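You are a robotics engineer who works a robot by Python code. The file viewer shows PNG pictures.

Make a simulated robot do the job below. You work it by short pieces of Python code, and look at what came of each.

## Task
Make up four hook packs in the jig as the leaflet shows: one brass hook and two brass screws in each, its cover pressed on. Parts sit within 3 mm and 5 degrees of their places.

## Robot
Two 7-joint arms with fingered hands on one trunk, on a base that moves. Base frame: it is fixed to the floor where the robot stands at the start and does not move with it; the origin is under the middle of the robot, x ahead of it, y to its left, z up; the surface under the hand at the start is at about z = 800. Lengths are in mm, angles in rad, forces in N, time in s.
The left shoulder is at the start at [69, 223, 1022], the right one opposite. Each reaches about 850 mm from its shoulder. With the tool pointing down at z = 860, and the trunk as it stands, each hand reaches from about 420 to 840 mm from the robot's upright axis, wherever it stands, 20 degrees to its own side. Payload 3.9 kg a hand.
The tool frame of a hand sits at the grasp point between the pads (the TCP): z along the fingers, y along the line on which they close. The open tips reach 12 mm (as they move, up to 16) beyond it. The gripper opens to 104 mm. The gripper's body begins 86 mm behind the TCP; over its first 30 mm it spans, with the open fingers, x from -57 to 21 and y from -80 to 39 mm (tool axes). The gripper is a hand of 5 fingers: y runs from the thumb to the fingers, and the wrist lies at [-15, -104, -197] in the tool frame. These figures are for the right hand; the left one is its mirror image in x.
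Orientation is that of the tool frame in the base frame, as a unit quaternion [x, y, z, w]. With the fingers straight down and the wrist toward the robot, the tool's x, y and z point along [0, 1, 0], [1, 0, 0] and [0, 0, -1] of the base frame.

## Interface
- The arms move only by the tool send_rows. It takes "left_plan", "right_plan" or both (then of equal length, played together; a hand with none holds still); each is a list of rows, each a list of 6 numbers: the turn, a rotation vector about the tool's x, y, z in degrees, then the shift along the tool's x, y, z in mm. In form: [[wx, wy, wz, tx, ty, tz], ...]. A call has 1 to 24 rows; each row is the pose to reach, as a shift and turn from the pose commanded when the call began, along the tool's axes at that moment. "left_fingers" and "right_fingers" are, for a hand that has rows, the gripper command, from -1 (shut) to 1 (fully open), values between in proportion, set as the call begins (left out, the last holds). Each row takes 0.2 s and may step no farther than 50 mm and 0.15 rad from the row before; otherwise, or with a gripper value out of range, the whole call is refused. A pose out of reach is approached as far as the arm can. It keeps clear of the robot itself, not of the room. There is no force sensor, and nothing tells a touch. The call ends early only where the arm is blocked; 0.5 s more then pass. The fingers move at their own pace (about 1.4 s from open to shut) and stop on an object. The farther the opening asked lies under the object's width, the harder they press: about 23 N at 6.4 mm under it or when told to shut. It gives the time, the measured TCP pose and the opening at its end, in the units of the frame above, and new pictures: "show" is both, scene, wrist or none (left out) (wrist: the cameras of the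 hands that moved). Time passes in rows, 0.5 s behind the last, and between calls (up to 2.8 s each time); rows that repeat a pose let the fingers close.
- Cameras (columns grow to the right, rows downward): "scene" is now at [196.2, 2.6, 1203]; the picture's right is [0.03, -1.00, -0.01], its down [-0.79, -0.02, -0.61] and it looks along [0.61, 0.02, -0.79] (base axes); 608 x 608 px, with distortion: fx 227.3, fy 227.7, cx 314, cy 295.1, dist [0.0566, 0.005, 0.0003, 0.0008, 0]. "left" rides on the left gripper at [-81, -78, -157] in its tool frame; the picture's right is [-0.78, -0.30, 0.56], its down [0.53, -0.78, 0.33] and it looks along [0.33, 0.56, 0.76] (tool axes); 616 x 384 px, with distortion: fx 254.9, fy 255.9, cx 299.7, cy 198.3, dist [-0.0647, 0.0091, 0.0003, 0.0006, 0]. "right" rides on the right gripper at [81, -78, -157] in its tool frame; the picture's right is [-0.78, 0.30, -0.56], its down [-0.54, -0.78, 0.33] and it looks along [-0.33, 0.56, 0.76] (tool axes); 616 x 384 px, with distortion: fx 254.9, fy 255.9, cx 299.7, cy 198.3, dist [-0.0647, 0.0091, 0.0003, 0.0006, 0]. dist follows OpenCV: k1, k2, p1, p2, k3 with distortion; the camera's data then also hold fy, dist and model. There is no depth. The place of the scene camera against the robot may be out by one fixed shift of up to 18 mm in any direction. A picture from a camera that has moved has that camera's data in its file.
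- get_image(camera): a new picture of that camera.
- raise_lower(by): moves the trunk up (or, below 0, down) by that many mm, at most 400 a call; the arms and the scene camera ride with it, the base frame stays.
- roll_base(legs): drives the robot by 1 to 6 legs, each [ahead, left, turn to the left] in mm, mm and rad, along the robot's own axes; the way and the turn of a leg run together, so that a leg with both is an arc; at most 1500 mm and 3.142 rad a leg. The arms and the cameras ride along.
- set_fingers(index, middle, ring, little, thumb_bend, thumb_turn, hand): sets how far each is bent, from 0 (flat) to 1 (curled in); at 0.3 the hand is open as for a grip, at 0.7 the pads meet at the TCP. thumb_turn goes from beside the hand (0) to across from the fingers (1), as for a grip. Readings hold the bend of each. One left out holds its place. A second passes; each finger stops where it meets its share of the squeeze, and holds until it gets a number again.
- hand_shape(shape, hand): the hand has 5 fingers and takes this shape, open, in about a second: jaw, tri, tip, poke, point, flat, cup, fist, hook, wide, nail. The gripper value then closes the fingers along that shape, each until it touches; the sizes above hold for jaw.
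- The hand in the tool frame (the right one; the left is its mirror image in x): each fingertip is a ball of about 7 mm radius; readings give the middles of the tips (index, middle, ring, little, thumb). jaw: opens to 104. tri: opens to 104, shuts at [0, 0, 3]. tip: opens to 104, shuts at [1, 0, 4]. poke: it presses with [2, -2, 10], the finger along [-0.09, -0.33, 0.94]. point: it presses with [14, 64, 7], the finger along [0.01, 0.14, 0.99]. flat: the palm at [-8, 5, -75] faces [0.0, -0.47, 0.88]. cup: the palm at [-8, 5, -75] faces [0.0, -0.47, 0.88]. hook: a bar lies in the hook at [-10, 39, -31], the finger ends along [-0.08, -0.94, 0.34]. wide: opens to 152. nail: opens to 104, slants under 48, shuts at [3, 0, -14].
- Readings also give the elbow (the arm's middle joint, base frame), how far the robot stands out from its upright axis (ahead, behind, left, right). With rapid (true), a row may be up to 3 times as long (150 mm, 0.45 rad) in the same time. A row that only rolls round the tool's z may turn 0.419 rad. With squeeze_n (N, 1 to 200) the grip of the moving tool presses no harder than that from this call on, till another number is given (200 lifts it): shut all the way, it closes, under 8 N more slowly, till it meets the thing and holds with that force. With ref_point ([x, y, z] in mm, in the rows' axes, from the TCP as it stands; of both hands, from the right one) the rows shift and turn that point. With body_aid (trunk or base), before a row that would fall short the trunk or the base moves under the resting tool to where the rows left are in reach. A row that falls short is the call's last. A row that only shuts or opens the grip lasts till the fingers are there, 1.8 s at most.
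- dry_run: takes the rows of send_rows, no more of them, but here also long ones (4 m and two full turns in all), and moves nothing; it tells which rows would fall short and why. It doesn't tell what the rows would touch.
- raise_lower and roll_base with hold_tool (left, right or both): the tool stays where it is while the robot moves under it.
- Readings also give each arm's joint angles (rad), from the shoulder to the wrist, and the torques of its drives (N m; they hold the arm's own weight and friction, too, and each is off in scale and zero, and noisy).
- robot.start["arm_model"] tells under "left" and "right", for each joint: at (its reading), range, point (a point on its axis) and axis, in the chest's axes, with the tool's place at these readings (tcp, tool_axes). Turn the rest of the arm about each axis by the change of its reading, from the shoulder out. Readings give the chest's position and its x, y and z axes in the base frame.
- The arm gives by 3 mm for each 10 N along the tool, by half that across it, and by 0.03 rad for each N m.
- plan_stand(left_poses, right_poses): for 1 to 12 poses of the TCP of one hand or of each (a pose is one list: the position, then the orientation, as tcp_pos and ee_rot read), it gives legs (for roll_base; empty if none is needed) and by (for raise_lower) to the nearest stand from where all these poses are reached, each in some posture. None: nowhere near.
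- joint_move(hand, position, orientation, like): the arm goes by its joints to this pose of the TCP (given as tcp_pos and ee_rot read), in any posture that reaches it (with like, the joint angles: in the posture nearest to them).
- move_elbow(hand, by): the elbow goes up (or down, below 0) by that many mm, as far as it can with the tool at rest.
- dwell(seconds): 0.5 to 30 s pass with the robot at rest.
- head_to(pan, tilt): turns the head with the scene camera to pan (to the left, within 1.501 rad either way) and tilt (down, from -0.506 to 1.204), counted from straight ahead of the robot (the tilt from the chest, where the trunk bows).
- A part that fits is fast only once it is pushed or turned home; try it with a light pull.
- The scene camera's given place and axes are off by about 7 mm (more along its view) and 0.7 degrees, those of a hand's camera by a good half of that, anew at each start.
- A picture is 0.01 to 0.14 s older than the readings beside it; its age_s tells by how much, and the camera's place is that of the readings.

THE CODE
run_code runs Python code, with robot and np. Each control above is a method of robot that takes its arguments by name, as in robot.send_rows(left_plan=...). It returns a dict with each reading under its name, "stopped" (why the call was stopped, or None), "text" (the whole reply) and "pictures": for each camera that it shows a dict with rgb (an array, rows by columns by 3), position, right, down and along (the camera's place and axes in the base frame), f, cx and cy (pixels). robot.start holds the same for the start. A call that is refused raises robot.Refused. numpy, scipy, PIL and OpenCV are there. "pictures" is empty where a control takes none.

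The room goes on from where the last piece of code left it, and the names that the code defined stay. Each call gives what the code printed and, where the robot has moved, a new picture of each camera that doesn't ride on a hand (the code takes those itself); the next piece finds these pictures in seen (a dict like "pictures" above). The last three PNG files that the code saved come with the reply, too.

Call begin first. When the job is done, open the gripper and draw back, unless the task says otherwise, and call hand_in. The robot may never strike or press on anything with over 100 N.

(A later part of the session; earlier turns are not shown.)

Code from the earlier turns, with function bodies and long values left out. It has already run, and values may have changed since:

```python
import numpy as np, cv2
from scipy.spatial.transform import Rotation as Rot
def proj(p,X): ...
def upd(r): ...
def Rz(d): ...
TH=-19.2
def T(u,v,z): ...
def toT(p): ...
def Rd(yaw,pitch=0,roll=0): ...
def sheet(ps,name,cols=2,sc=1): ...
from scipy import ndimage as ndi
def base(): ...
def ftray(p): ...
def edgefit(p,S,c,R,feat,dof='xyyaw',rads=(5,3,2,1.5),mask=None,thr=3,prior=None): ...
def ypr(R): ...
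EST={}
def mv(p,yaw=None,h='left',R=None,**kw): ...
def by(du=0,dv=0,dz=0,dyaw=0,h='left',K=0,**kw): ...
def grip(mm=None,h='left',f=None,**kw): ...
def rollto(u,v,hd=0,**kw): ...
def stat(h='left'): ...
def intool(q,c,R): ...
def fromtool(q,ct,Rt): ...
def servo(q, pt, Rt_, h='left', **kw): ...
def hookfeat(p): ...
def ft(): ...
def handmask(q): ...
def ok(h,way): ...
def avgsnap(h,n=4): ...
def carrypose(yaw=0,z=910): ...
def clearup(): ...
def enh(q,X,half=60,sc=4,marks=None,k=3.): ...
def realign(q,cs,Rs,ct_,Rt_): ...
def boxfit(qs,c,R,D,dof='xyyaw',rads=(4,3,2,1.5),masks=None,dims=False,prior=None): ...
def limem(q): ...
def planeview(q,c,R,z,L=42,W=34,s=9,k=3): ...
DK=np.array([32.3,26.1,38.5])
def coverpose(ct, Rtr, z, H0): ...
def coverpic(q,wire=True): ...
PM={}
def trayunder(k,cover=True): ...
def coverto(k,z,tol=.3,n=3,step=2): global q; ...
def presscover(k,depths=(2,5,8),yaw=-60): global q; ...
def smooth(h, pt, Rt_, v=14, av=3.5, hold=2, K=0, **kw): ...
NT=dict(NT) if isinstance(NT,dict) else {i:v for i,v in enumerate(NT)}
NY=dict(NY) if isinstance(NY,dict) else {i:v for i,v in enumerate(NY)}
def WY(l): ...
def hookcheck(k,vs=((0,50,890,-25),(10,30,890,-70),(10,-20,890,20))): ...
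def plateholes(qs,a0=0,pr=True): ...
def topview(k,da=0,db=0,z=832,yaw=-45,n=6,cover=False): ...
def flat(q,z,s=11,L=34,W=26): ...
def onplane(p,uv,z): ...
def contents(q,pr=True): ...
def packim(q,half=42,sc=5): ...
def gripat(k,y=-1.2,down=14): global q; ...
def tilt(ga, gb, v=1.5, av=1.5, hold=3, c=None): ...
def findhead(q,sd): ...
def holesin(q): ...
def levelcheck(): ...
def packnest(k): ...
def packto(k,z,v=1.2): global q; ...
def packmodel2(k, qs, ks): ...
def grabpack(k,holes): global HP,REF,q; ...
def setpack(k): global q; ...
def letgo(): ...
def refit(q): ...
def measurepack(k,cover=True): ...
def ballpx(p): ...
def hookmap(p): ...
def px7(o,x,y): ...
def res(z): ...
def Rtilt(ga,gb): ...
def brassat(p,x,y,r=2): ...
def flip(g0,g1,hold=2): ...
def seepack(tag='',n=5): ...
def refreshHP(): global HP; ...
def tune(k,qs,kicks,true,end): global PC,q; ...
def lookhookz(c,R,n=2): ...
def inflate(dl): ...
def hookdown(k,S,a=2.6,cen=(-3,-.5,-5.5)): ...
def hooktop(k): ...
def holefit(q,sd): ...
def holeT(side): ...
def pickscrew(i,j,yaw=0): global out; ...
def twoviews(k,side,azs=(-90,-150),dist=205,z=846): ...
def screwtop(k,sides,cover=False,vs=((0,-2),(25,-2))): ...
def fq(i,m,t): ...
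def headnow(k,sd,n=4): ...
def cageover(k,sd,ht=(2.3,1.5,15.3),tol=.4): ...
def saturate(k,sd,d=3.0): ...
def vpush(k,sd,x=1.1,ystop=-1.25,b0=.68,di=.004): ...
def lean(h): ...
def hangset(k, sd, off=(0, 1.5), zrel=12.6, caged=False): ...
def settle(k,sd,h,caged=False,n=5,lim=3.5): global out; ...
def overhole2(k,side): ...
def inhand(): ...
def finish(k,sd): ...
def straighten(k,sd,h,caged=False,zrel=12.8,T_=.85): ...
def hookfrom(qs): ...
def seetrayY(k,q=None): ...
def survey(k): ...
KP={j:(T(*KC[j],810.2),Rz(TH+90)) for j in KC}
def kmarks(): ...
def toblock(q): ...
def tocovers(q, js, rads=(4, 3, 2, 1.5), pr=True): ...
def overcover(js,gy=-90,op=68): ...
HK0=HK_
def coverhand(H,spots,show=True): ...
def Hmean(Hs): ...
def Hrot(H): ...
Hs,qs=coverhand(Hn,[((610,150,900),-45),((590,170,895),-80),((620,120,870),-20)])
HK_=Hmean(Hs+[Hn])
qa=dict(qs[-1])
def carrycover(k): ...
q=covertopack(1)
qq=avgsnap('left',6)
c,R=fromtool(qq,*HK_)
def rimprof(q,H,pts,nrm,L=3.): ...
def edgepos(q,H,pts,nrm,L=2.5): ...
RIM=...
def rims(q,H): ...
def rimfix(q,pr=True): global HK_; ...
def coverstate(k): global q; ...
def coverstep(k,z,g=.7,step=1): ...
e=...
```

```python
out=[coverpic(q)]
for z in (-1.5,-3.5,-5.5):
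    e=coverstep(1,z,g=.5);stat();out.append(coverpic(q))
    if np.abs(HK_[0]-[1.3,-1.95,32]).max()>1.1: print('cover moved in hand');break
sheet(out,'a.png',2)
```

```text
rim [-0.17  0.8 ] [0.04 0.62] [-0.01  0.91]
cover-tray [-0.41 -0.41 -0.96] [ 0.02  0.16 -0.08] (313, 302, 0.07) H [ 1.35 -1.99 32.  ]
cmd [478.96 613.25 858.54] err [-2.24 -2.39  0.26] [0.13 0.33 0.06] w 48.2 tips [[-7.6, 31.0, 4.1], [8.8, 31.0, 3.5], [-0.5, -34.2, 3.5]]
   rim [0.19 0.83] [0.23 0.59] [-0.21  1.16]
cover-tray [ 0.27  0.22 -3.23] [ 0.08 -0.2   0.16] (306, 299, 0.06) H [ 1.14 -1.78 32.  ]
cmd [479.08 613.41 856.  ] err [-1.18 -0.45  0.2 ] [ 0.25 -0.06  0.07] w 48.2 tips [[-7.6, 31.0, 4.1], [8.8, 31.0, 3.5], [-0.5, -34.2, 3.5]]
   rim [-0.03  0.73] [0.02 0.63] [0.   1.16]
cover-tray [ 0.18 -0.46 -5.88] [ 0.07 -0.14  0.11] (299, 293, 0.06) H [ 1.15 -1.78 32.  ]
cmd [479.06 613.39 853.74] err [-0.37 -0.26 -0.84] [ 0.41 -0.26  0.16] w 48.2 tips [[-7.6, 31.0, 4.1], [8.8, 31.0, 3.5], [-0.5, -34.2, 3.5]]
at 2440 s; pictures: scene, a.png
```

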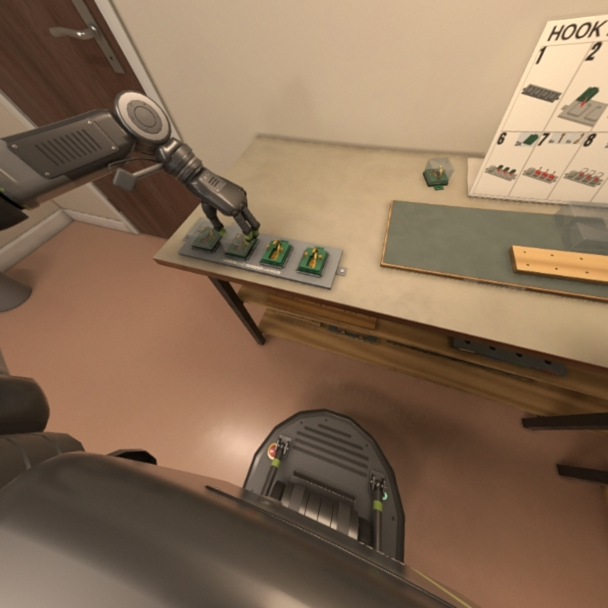

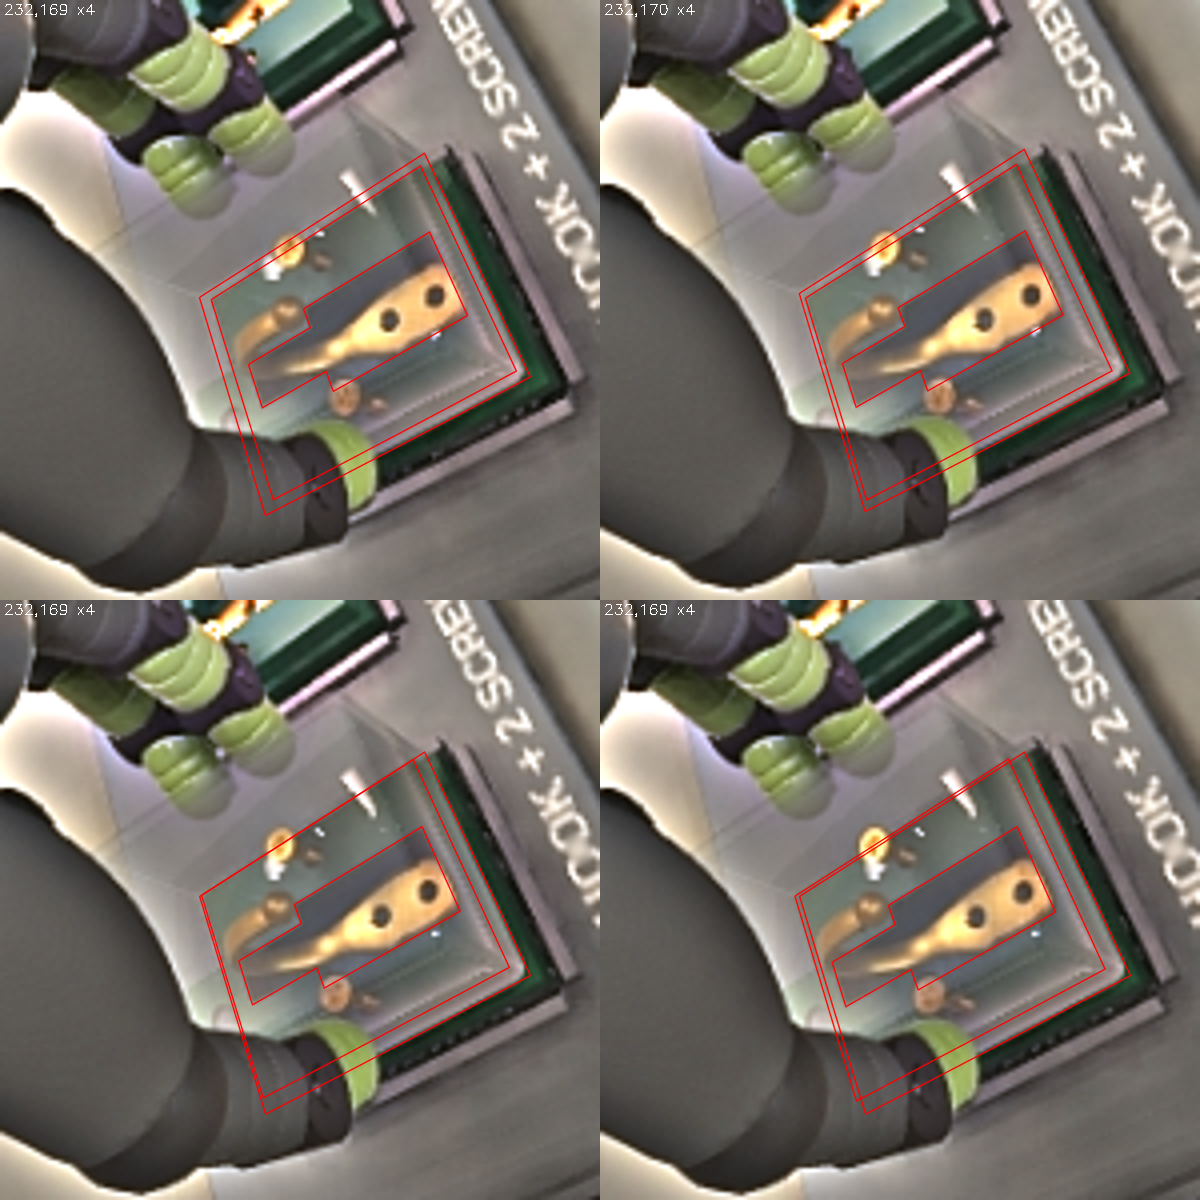

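```python
out=[]
for z in (-8,-10):
    e=coverstep(1,z,g=.3);stat();out.append(coverpic(q))
sheet(out,'a.png',2)
```

```text
rim [-0.71  0.77] [-0.08  0.75] [0.42 1.04]
cover-tray [-0.43  0.34 -8.29] [ 0.03  0.43 -0.05] (282, 275, 0.08) H [ 1.54 -2.2  32.  ]
cmd [479.08 613.59 851.63] err [-1.37 -0.69 -1.13] [0.41 0.27 0.47] w 48.4 tips [[-7.9, 29.0, 4.3], [8.8, 31.0, 3.5], [-0.5, -34.2, 3.5]]
   rim [0.71 0.86] [0.6  0.77] [-0.52  1.11]
cover-tray [-0.57 -0.72 -9.47] [ 0.05 -0.2  -0.39] (265, 257, 0.05) H [ 0.89 -1.68 32.  ]
cmd [478.97 613.46 849.9 ] err [-0.63 -2.36 -0.5 ] [0.12 0.08 0.25] w 48.9 tips [[-9.4, 30.0, 5.1], [9.2, 30.4, 3.1], [-0.3, -35.0, 2.8]]
at 2442 s; pictures: scene, a.png
```

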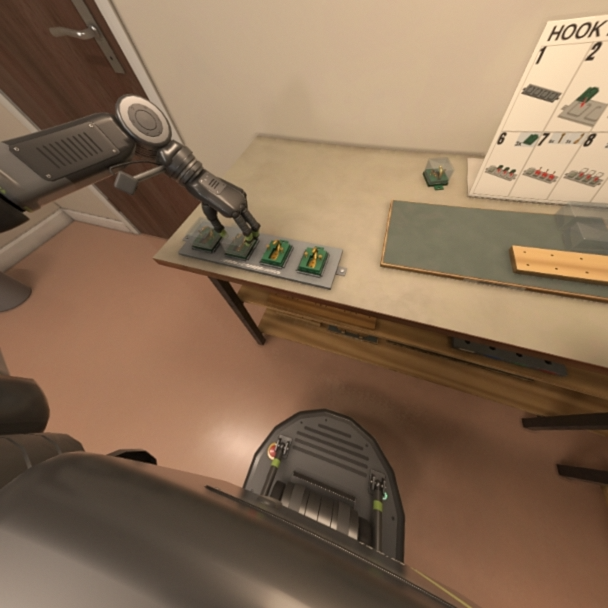

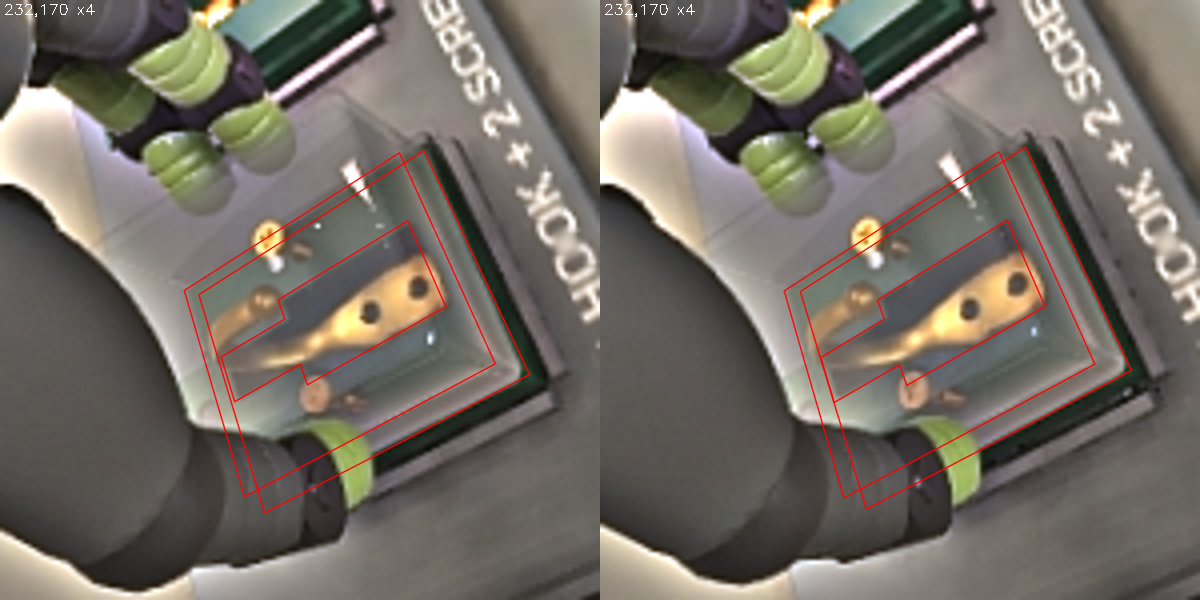

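```python
by(dz=-1.2,step=1,hold=2);e=coverstate(1);stat()
grip(56);grip(64);q=trayunder(1);out=[coverpic(q,False)];by(dz=45,step=10)
upd(robot.hand_shape(shape='poke',hand='left'))
out.append(presscover(1));q=trayunder(1);out.append(coverpic(q,False));sheet(out,'a.png',2)
```

```text
rim [0.2  0.79] [0.13 0.74] [-0.01  1.06]
cover-tray [ 0.12 -0.79 -9.55] [ 0.04 -0.18 -0.38] (277, 267, 0.06) H [ 0.72 -1.67 32.  ]
cmd [478.97 613.46 848.7 ] err [ 0.12 -1.46  0.6 ] [0.   0.06 0.25] w 48.7 tips [[-9.4, 30.0, 5.1], [9.2, 30.4, 3.1], [-0.3, -35.0, 2.8]]
tray [479.9  613.87 825.55] -0.63 (278, 269, 0.05) | cover-tray [ 0.13 -0.75 -9.43] [ 0.03 -0.19 -0.37]
tray [479.57 613.8  825.49] -0.52 (408, 396, 0.08) | cover-tray [ 3.48 -0.66 29.53] [30.69  0.53 -0.55]
tray [480.18 614.68 825.09] -0.68 (401, 385, 0.1) | cover-tray [2.68 0.7  9.7 ] [30.63 -0.11 -0.13]
tip over top [ 0.15 -0.62  3.18]
tray [478.7  614.74 825.7 ] -0.56 (397, 376, 0.11) | cover-tray [2.23 1.6  6.88] [30.35  0.11 -0.89]
 pressed 2 tcp vs top 0.4 give 2.4 reading give 1.0 [-2.6  0.2  3. ] [6.96, -0.97, 4.33, -0.42, 0.19, 0.06, -0.13]
tray [479.31 614.54 825.06] -0.67 (384, 367, 0.11) | cover-tray [2.31 1.32 7.11] [30.39 -0.07 -1.07]
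 pressed 5 tcp vs top 0.6 give 5.6 reading give 4.2 [-2.6  0.2  3. ] [5.85, -1.01, 3.17, -0.32, -0.25, 0.02, -0.19]
tray [479.41 613.86 826.  ] -0.66 (392, 372, 0.11) | cover-tray [2.74 0.72 6.94] [30.42 -0.11 -1.21]
 pressed 8 tcp vs top 0.4 give 8.4 reading give 7.1 [-2.6  0.2  3. ] [4.34, -1.02, 1.79, 0.0, -0.57, -0.31, -0.25]
tray [479.24 614.74 827.34] -0.68 (409, 394, 0.08) | cover-tray [ 1.72  2.15 35.  ] [30.34  0.07 -0.82]
at 2459 s; pictures: scene, a.png
```

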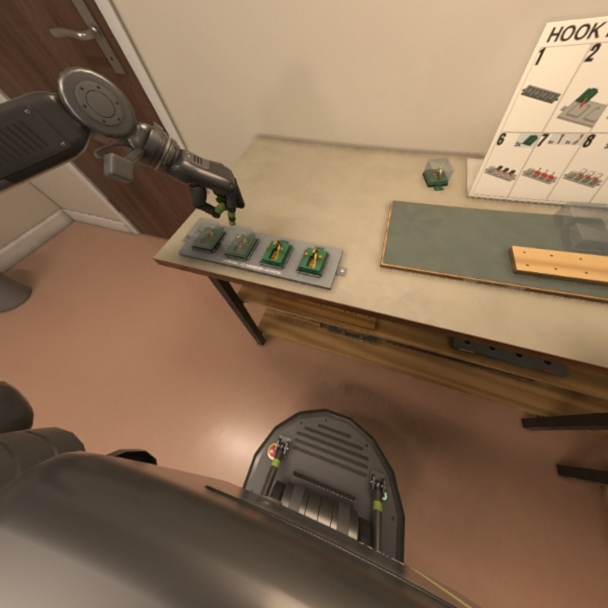

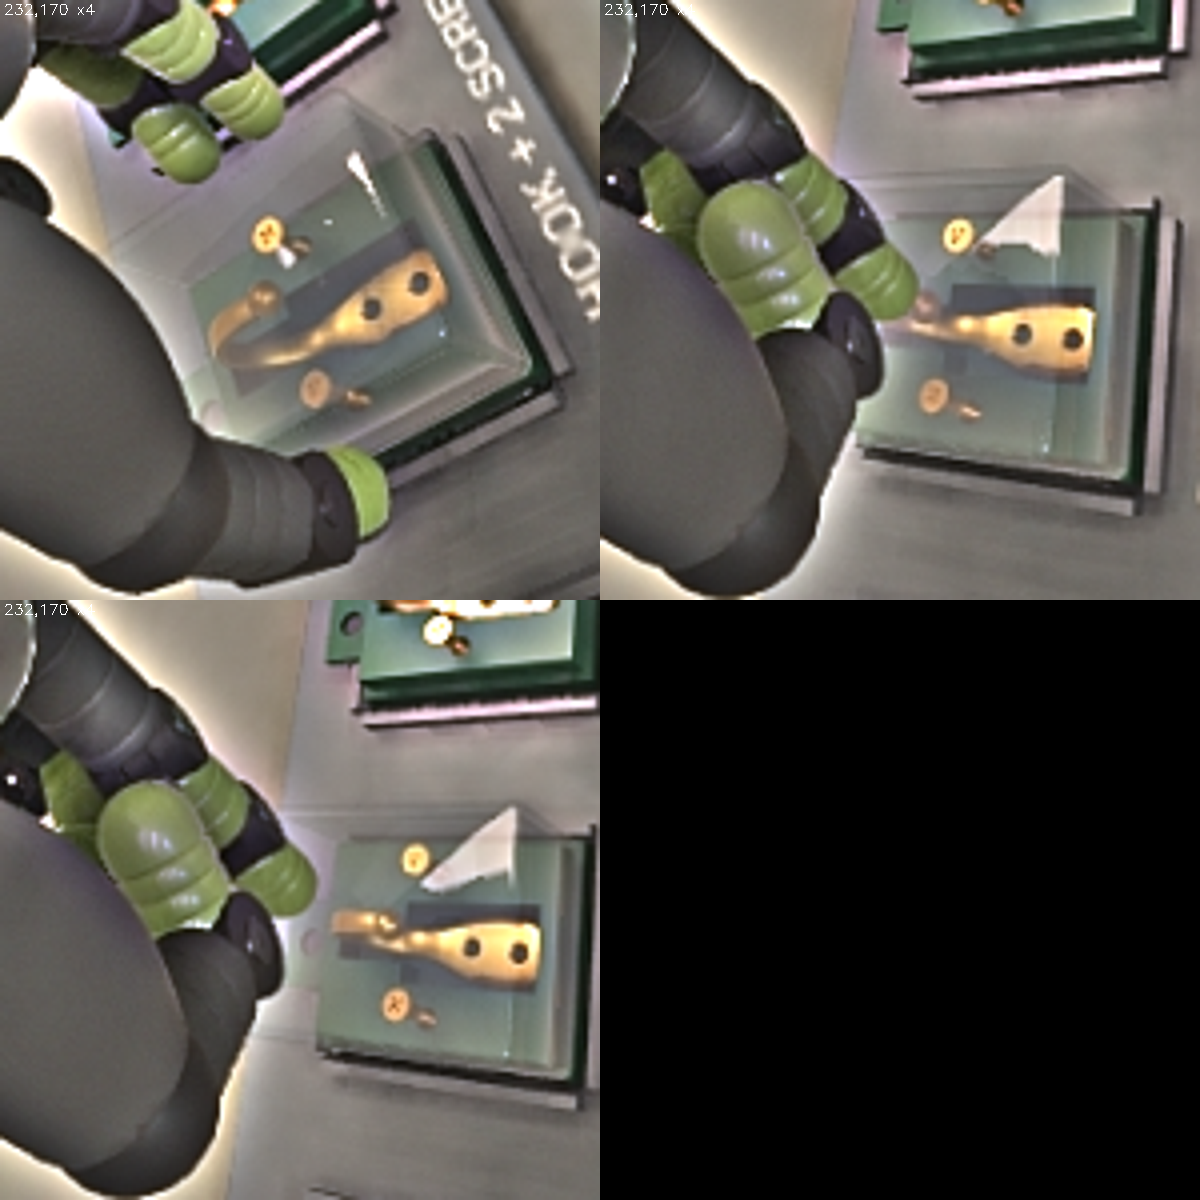

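```python
by(dz=15,step=10);upd(robot.hand_shape(shape='tri',hand='left'));grip(30)
clearup();mv((540,560,910),-45);rollto(-20,NT[1][1]-188)
qs=measurepack(1)
```

```text
base [-20.23 430.28   0.24]
tray [480.1  613.95 826.7 ] -0.47 (437, 411, 0.1)
tray [481.43 614.51 827.07] -0.66 (283, 271, 0.11)
tray [480.98 613.64 826.19] -0.61 (363, 360, 0.09)
screw 1 [[1.87, -1.94], [2.03, -1.96], [1.5, -3.0]] off 2.71
screw -1 [[0.42, -0.06], [0.53, -0.06], [0.47, -0.06]] off 0.48
hook holes [-6.57 -0.46] [-18.42  -0.03] yaw -2.1
hook holes [-3.39 -1.71] [-18.08  -0.08] yaw -6.3
hook holes [-6.53 -0.54] [-18.33  -0.17] yaw -1.8
at 2472 s; pictures: scene, a.png
```

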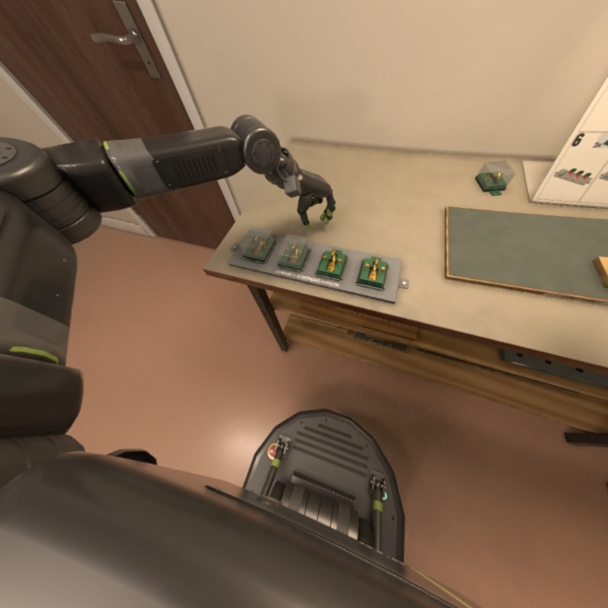

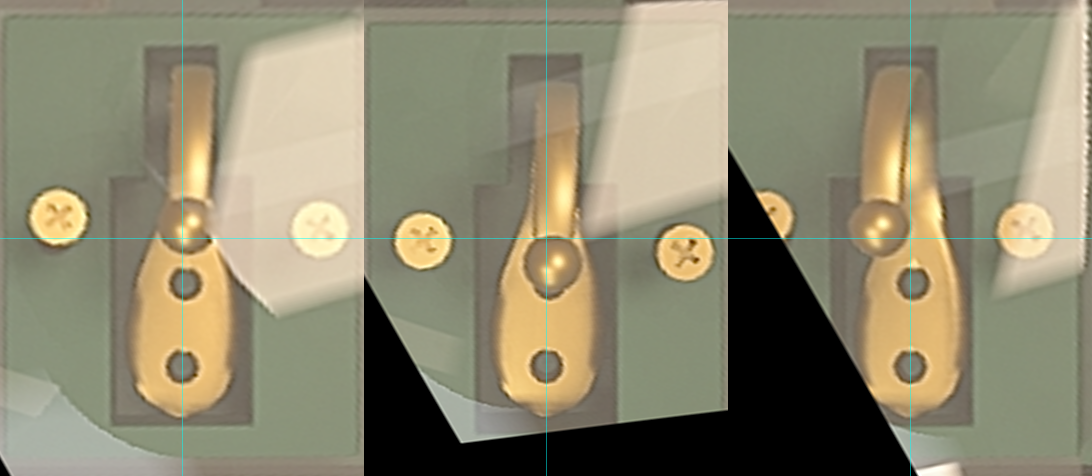

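```python
QM1=qs
clearup();carrypose(0);rollto(30,-100);grip(80,squeeze_n=4);print(ft())
mv((660,-110,915),-90,hold=2)
q,H=overcover([3,2],gy=-180,op=80);stat()
sheet([enh(q,KP[3][0]+[0,0,20],70,4,kmarks(),2),enh(q,KP[3][0]+[0,0,20],70,4,None,2)],'a.png',2)
```

```text
base [ 30.72 -98.26  -0.4 ]
[[ -9.3  47.9   4.2]
 [  8.6  47.5   4. ]
 [ 25.3  -6.3 -54.9]
 [ 36.   -7.9 -62.5]
 [  0.7 -48.1   2.6]]
covers [-1.41 -1.69  0.76] 0.29 145 130
covers [-1.23 -1.06 -0.67] 0.18 100 90
covers [-1.17 -0.32 -0.8 ] 0.2 80 74
in tool [-0.55 -1.1  28.9 ] [-0.07  0.08  0.39]
cmd [ 659.91 -127.56  840.24] err [ 0.37 -0.31 -0.04] [-0.13  0.02  0.37] w 81.0 tips [[-9.3, 47.9, 4.2], [9.2, 46.5, 4.8], [0.7, -48.1, 2.6]]
at 2488 s; pictures: scene, a.png
```

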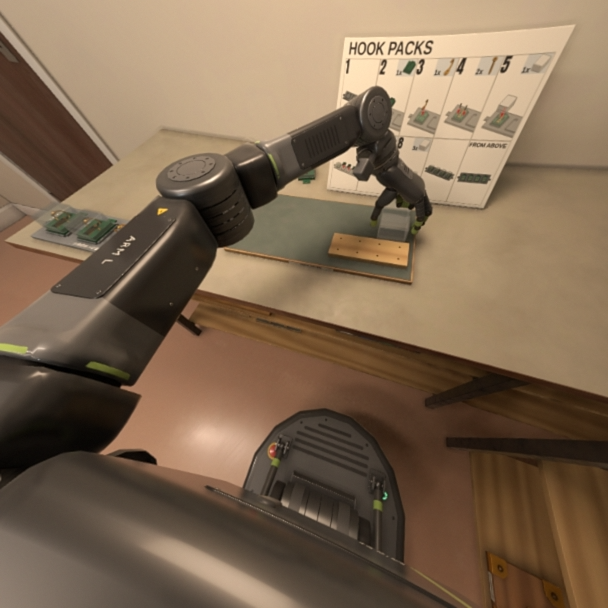

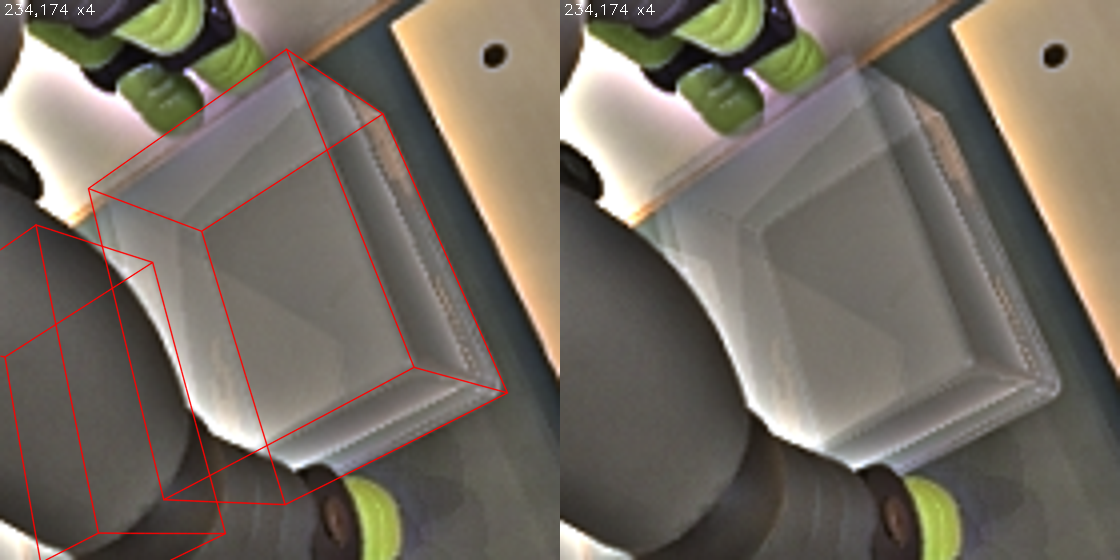

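```python
grip(f=-1,squeeze_n=4);by(hold=2);stat()
p0,R0_=EST['left'];smooth('left',p0+[0,0,10],R0_,v=4,hold=0);smooth('left',p0+T(15,100,0)+[0,0,10],R0_,v=18,hold=0);smooth('left',p0+T(15,100,0)+[0,0,-.3],R0_,v=2.5,hold=2);stat()
grip(70);grip(80);by(dz=55,step=12)
KP[3]=(KP[3][0]+T(15,100,0),KP[3][1]);KV=[]
for p,y in [((670,-20,900),-90),((670,-20,900),-45),((665,-20,900),0),((660,0,900),30)]:
    mv(p,y,hold=2);KV.append(avgsnap('left',4))
KB=[toblock(q) for q in KV];KM=[limem(q)|handmask(q) for q in KV]
c,R,_,st=boxfit(KB,*KP[3],DK,dof='xyyaw',masks=KM,rads=(5,4,3,2,1.5));KP[3]=(c,R);print(toT(c),ypr(R),st);KP.pop(1)
sheet([enh(q,KP[3][0]+[0,0,20],60,4,kmarks(),2) for q in KB],'a.png',2)
```

```text
cmd [ 659.91 -127.56  840.24] err [ 0.22 -0.47  0.26] [-0.13  0.02  0.37] w 62.4 tips [[-8.6, 37.4, 4.1], [8.6, 38.3, 4.0], [-0.5, -40.1, 3.4]]
cmd [674.91 -27.56 839.94] err [-0.18 -0.72 -1.34] [-0.13  0.02  0.37] w 62.6 tips [[-8.6, 37.4, 4.1], [7.7, 38.4, 4.1], [0.2, -40.2, 2.9]]
block [-0.34 -0.   -0.04] 0.04 (158, 152, 0.04)
block [-0.5  -1.5  -0.17] 0.07 (158, 158, 0.06)
block [-0.74 -0.99 -0.31] 0.01 (135, 135, 0.04)
block [ 0.63 -1.54  0.33] -0.1 (74, 74, 0.07)
[674.99 -26.09 810.2 ] [90.73 -0.    0.  ] (402, 319)
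at 2504 s; pictures: scene, a.png
```

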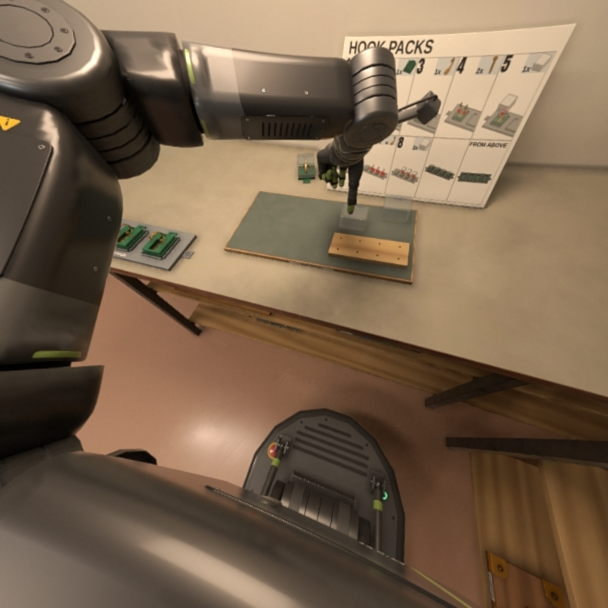

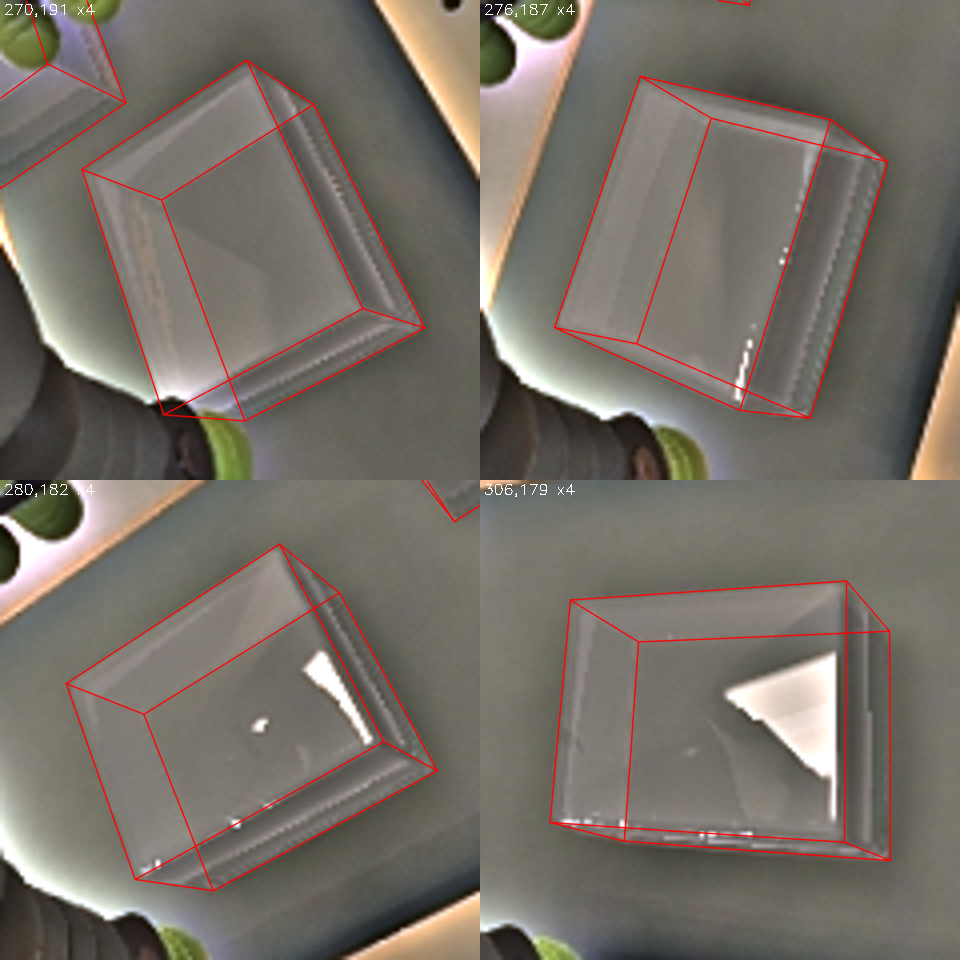

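```python
def takecover(js):
    global HK_,qa,qs
    q,H=overcover(js);j=js[0]
    try:
        qb=toblock(avgsnap('left',4));print('by block',intool(qb,*KP[j])[0])
    except Exception as e: print(e)
    grip(f=-1,squeeze_n=6);by(hold=3);stat()
    by(dz=10,step=4);by(dz=60,step=12)
    Hs,qs=coverhand(H,[((610,100,905),-10),((610,150,900),-45),((590,170,895),-80),((600,150,880),-90)])
    for h_ in Hs: print(h_[0],Hrot(h_))
    HK_=Hmean(Hs);print('H',HK_[0],Hrot(HK_));stat()
    for a in qs: print(rims(a,HK_))
    c,R=fromtool(qs[-1],*HK_);sheet([planeview(qs[-1],c,R,0),planeview(qs[-1],c,R,38.5)],'a.png',2)
takecover([3,2])
```

```text
covers [ 1.76 -1.8  -0.79] -0.21 185 150
covers [ 1.68 -0.98 -1.16] -0.25 164 118
covers [-1.22 -1.99  1.49] 0.95 166 119
in tool [-0.26 -1.9  27.96] [-0.02  0.23 -1.07]
block [ 0.1  -1.7  -0.24] -0.01 (77, 77, 0.04)
by block [ 0.   -0.56 29.7 ]
cmd [675.9  -27.12 840.2 ] err [-0.37  0.19 -0.9 ] [0.25 0.2  0.04] w 49.4 tips [[-8.8, 30.8, 3.7], [10.1, 30.7, 3.9], [-0.1, -34.6, 3.4]]
cover [608.35  99.82 881.54] [ 80.87  -2.79 -10.99] (64, 47) in tool [-0.29 -1.85 22.67]
cover [609.96 150.5  870.37] [44.86  0.33 -1.62] (62, 58) in tool [ 0.55 -0.48 29.93]
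cover [590.1  171.75 862.79] [10.27 -0.29 -0.69] (63, 59) in tool [ 0.87 -0.38 30.74]
cover [601.04 152.23 847.89] [ 0.3  -0.11  0.63] (63, 58) in tool [ 1.   -0.57 31.06]
[-0.29 -1.85 22.67] [-10.74   2.76  -0.64]
[ 0.55 -0.48 29.93] [-1.52 -0.28  0.2 ]
[ 0.87 -0.38 30.74] [-0.66  0.26 -0.03]
[ 1.   -0.57 31.06] [ 0.58  0.14 -0.35]
H [ 0.53 -0.82 28.6 ] [-3.08  0.72 -0.2 ]
cmd [600. 150. 880.] err [-0.48  1.81 -0.4 ] [ 0.19  0.26 -0.03] w 49.4 tips [[-8.8, 30.8, 3.7], [10.1, 30.7, 3.9], [-0.5, -33.0, 3.3]]
{'near L': array([-0.1 ,  0.19]), 'near R': array([-0.18,  0.01]), 'left': array([-0.16,  0.24]), 'top R': array([0.01, 0.08])}
{'near L': array([-0.08,  0.24]), 'near R': array([0.25, 0.08]), 'left': array([-0.09,  0.26]), 'top R': array([-0.05,  0.1 ])}
{'near L': array([-0.03,  0.31]), 'near R': array([0.33, 0.19]), 'left': array([-0.1 ,  0.26]), 'top R': array([-0.24,  0.06])}
{'near L': array([-0.05,  0.32]), 'near R': array([0.35, 0.28]), 'left': array([-0.08,  0.32]), 'top R': array([-0.27,  0.05])}
at 2522 s; pictures: scene, a.png
```

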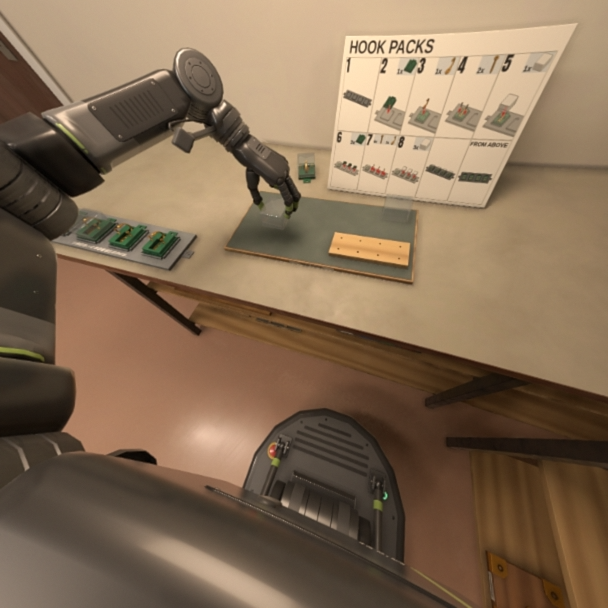

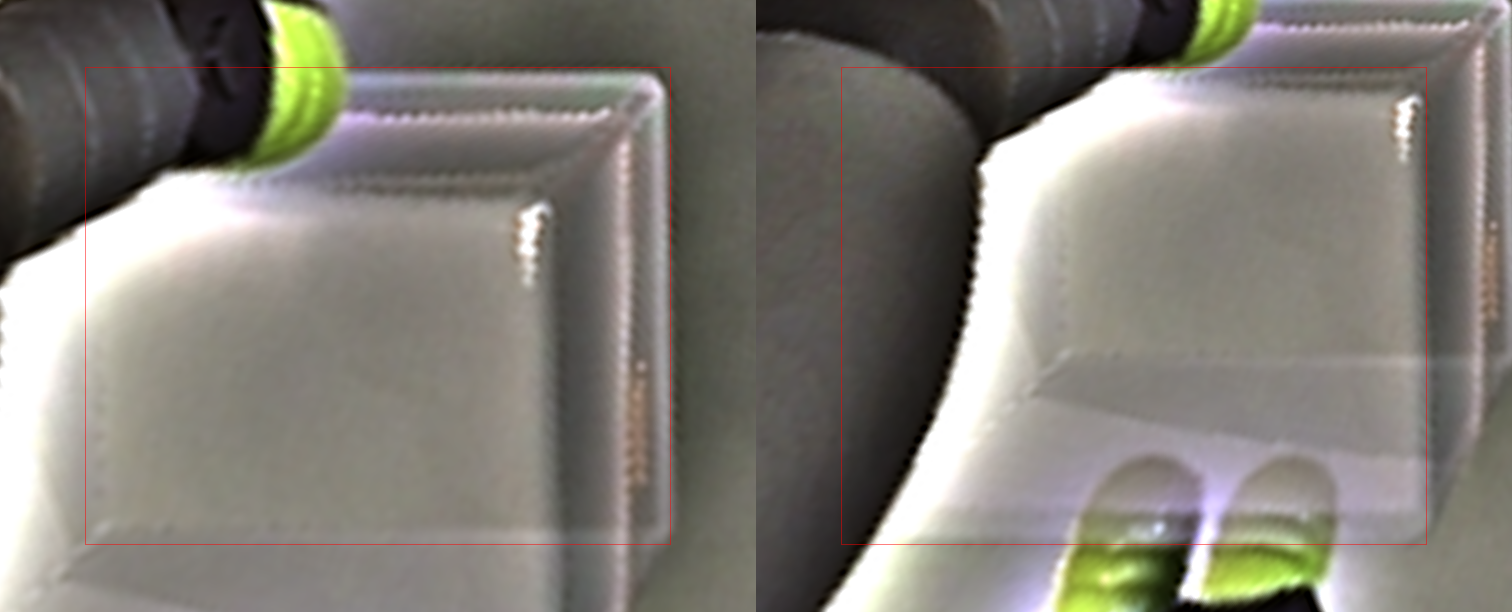

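```python
def jointH(qs,H0,prior=(.1,.1,.5,.1,.1,.1)):
    q0=qs[0];al=[realign(a,a['tcp'],a['Rt'],q0['tcp'],q0['Rt']) for a in qs];c,R=fromtool(q0,*H0)
    c,R,_,st=boxfit(al,c,R,DK,dof='6',rads=(2.5,2,1.5),masks=[limem(a)|handmask(a) for a in qs],prior=list(prior));H=intool(q0,c,R);print('joint',H[0],Hrot(H),st);return H
for z0 in (29.7,30.5,31.3):
    H=jointH(qs,(np.array([.4+(z0-29.7)*.4,-.6+(z0-29.7)*.4,z0]),HK0[1]))
HK_=jointH(qs,(np.array([.5,-.5,30.]),HK0[1]),(.1,.1,2,.5,.5,.1))
for a in qs: print(rims(a,HK_))
c,R=fromtool(qs[-1],*HK_);sheet([planeview(qs[-1],c,R,0),planeview(qs[-1],c,R,38.5)],'a.png',2)
```

```text
joint [ 0.88 -0.38 30.76] [-0.54  0.15  0.03] (225, 212)
joint [ 0.78 -0.41 30.66] [-0.46 -0.04  0.01] (227, 217)
joint [ 0.91 -0.42 30.89] [-0.    0.05 -0.02] (225, 215)
joint [ 0.75 -0.51 30.4 ] [-0.66  0.01 -0.08] (225, 209)
{'near L': array([-0.09,  0.19]), 'near R': array([-0.51,  0.01]), 'left': array([-0.08,  0.24]), 'top R': array([0.11, 0.09])}
{'near L': array([-0.08,  0.24]), 'near R': array([-0.06,  0.08]), 'left': array([-0.01,  0.26]), 'top R': array([0.09, 0.1 ])}
{'near L': array([-0.03,  0.31]), 'near R': array([0.01, 0.19]), 'left': array([-0.02,  0.25]), 'top R': array([-0.07,  0.06])}
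{'near L': array([-0.05,  0.32]), 'near R': array([0.01, 0.28]), 'left': array([0.  , 0.32]), 'top R': array([-0.13,  0.04])}
at 2522 s; pictures: a.png
```

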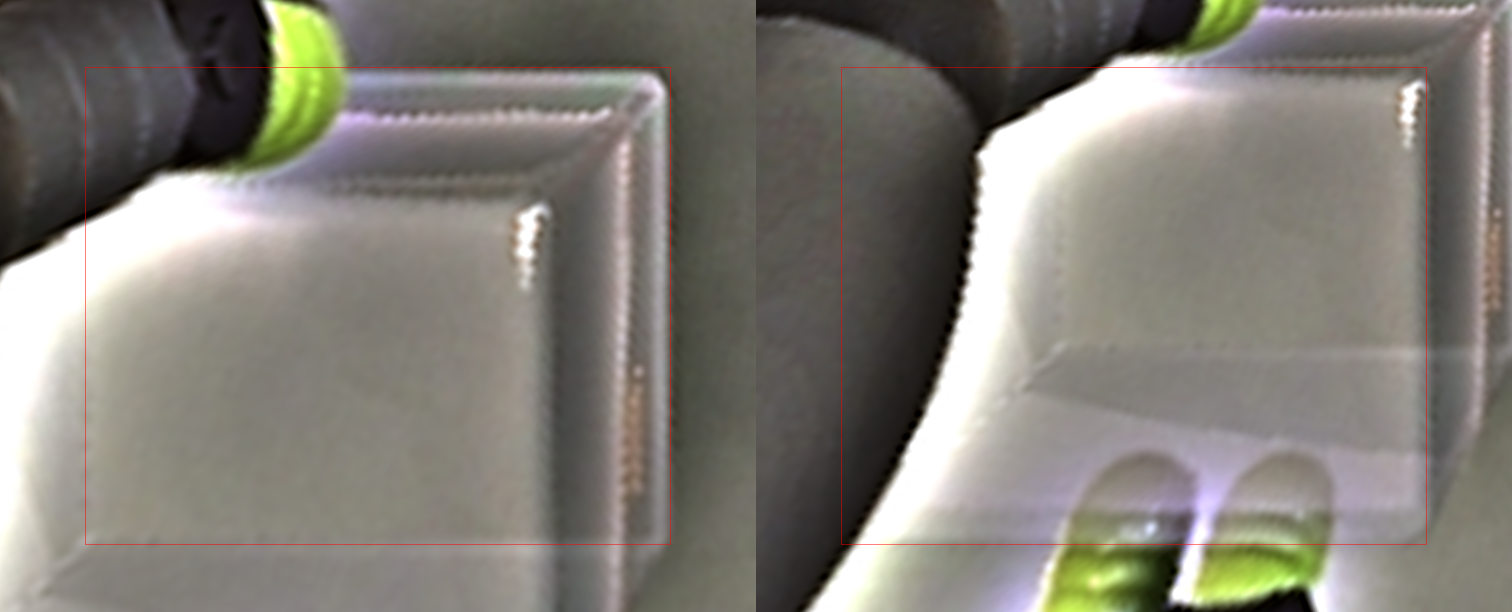

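```python
HK_=(np.array([.85,-.4,30.7]),Rot.from_rotvec([-.4,0,0],degrees=True).as_matrix()@HK0[1])
AIM=np.array([-.15,-.2]);LOG=[]
def coverstate(k,rim=True):
    global q
    q=avgsnap('left',4);q['hm']=handmask(q);m=ndi.binary_dilation((hookfeat(q)>.5)|q['hm'],iterations=1)
    ct,Rtr,st=edgefit(q,PM[k],T(*NT[k],826),Rz(TH+NY[k]),ftray(q),mask=m,rads=(4,3,2,1.5),dof='xy',thr=1.2)
    ct,Rtr,st=edgefit(q,PM[k],ct,Rtr,ftray(q),mask=m,rads=(2,1.5,1.5),dof='xyzyaw',thr=1.2);q['ct'],q['Rtr']=ct,Rtr
    if rim: rimfix(q,False)
    c,R=fromtool(q,*HK_);e=(c-ct)@Rtr;LOG.append(q)
    try: hs=[findhead(q,sd).round(2) for sd in (1,-1)]
    except Exception as ex: hs=ex
    print('cover-tray',e,(ypr(R)-ypr(Rtr)).round(1),st[1],'H',HK_[0][:2],'heads',hs);return e
def coverstep(k,z,g=.7,step=1,rim=True):
    e=(fromtool(q,*HK_)[0]-q['ct'])@q['Rtr']
    pt,Rt_=coverpose(q['ct']+q['Rtr']@[*(AIM+(e[:2]-AIM)*(1-g)),0],q['Rtr'],z,HK_);servo(q,pt,Rt_,step=step,hold=2);return coverstate(k,rim)
def coverover(k):
    b=base();smooth('left',T(b[0]+530,b[1]+280,915),Rd(-75),v=25,av=5,hold=0)
    rollto(-20,NT[k][1]-325);stat()
    pt,Rt_=coverpose(T(*NT[k],826),Rz(TH+NY[k]),36,HK_)
    assert ok('left',[(pt+[0,0,20],Rt_),(pt-[0,0,50],Rt_)])
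    smooth('left',pt+[0,0,20],Rt_,v=20,av=4,hold=0);smooth('left',pt,Rt_,v=8,hold=2)
    e=coverstate(k,False);e=coverstep(k,28,g=1,step=4,rim=False);e=coverstep(k,15,g=1,step=3,rim=False);e=coverstep(k,4,step=3);e=coverstep(k,1.8)
    for i in range(8):
        if np.abs(e[:2]-AIM).max()<.35 and e[2]<2.3: break
        e=coverstep(k,1.8,g=.5)
    c,R=fromtool(q,*HK_);sheet([planeview(q,c,R,0,k=2),planeview(q,c,R,38.5,k=2)],'a.png',2);return e
e=coverover(2)
```

```text
base [-24.61 187.75   0.75]
cmd [499.53 478.18 914.  ] err [-2.41  0.83 -0.9 ] [ 0.03 -0.11 -0.16] w 49.4 tips [[-8.8, 30.8, 3.7], [10.1, 30.7, 3.9], [-0.5, -33.0, 3.3]]
cover-tray [ 2.04 -0.39 35.42] [-0.1  0.   0.1] 371 H [ 0.85 -0.4 ] heads [array([0.32, 0.34]), array([0.52, 0.4 ])]
cover-tray [-0.25 -0.99 27.45] [-0.2  0.   0.1] 352 H [ 0.85 -0.4 ] heads [array([0.36, 0.26]), array([0.42, 0.58])]
cover-tray [ 0.33 -0.29 15.45] [ 0.3 -0.1 -0.3] 331 H [ 0.85 -0.4 ] heads [array([0.21, 0.29]), array([0.42, 0.5 ])]
cover-tray [ 0.2  -0.5   3.65] [-0.2  0.1  0.2] 299 H [ 1.28 -1.  ] heads [array([0.28, 0.3 ]), array([0.41, 0.39])]
cover-tray [-0.44 -0.01  2.13] [-0.2  0.1  0. ] 295 H [ 0.86 -1.02] heads [array([0.19, 0.3 ]), array([0.38, 0.49])]
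at 2535 s; pictures: scene, a.png
```

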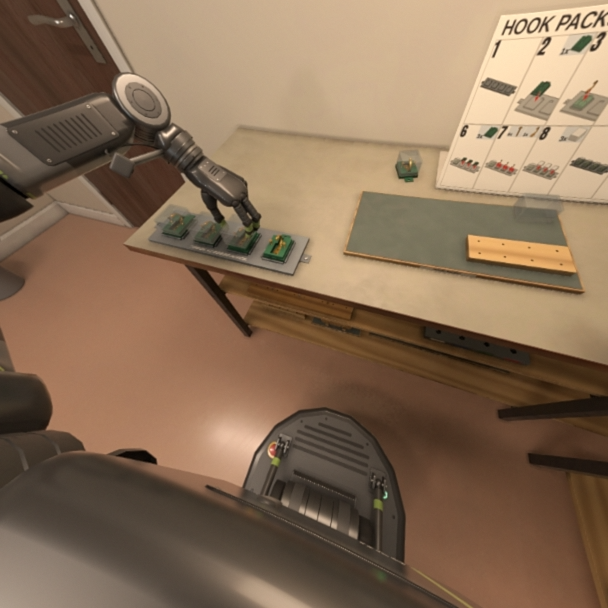

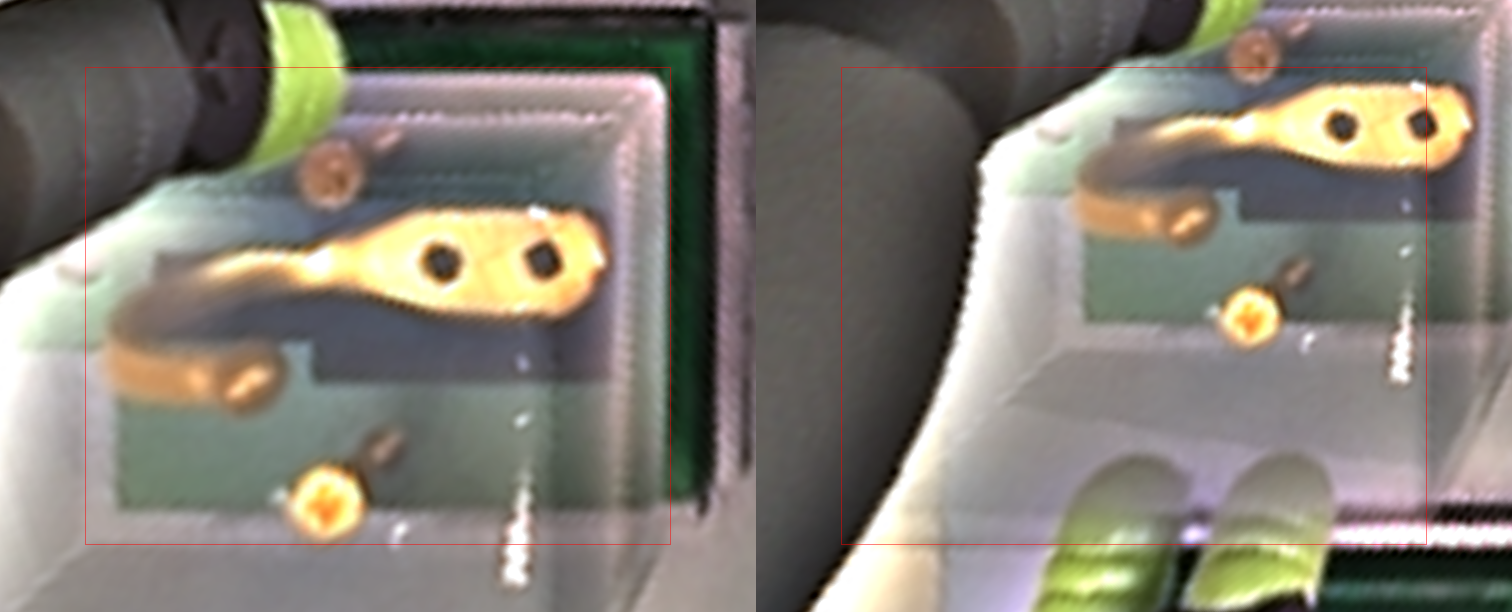

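```python
e=coverstep(2,-3,g=.6,step=.6);stat();out=[coverpic(q)]
if abs(e[2]+3)<1.6 and np.abs(HK_[0][:2]-[.9,-1]).max()<1.1:
    e=coverstep(2,-9.5,g=.3,step=.6);stat();out.append(coverpic(q))
sheet(out,'a.png',2)
```

```text
cover-tray [-0.6  -0.03 -2.73] [ 0.2 -0.2 -0.1] 291 H [ 0.96 -1.01] heads [array([0.22, 0.31]), array([0.39, 0.41])]
cmd [474.81 519.95 854.39] err [ 0.55 -0.95  0.21] [ 0.    0.08 -0.06] w 48.9 tips [[-8.8, 30.8, 3.7], [10.1, 30.7, 3.9], [0.8, -33.9, 3.3]]
cover-tray [ 0.14 -0.47 -8.66] [ 0.2 -0.1 -0.1] 270 H [ 1.07 -1.08] heads [array([-0.  ,  0.13]), array([0.35, 0.45])]
cmd [475.05 519.85 847.62] err [ 1.32 -1.03  2.28] [-0.04 -0.35  0.07] w 49.1 tips [[-8.8, 30.8, 3.7], [10.1, 30.7, 3.9], [0.8, -33.9, 3.3]]
at 2540 s; pictures: scene, a.png
```

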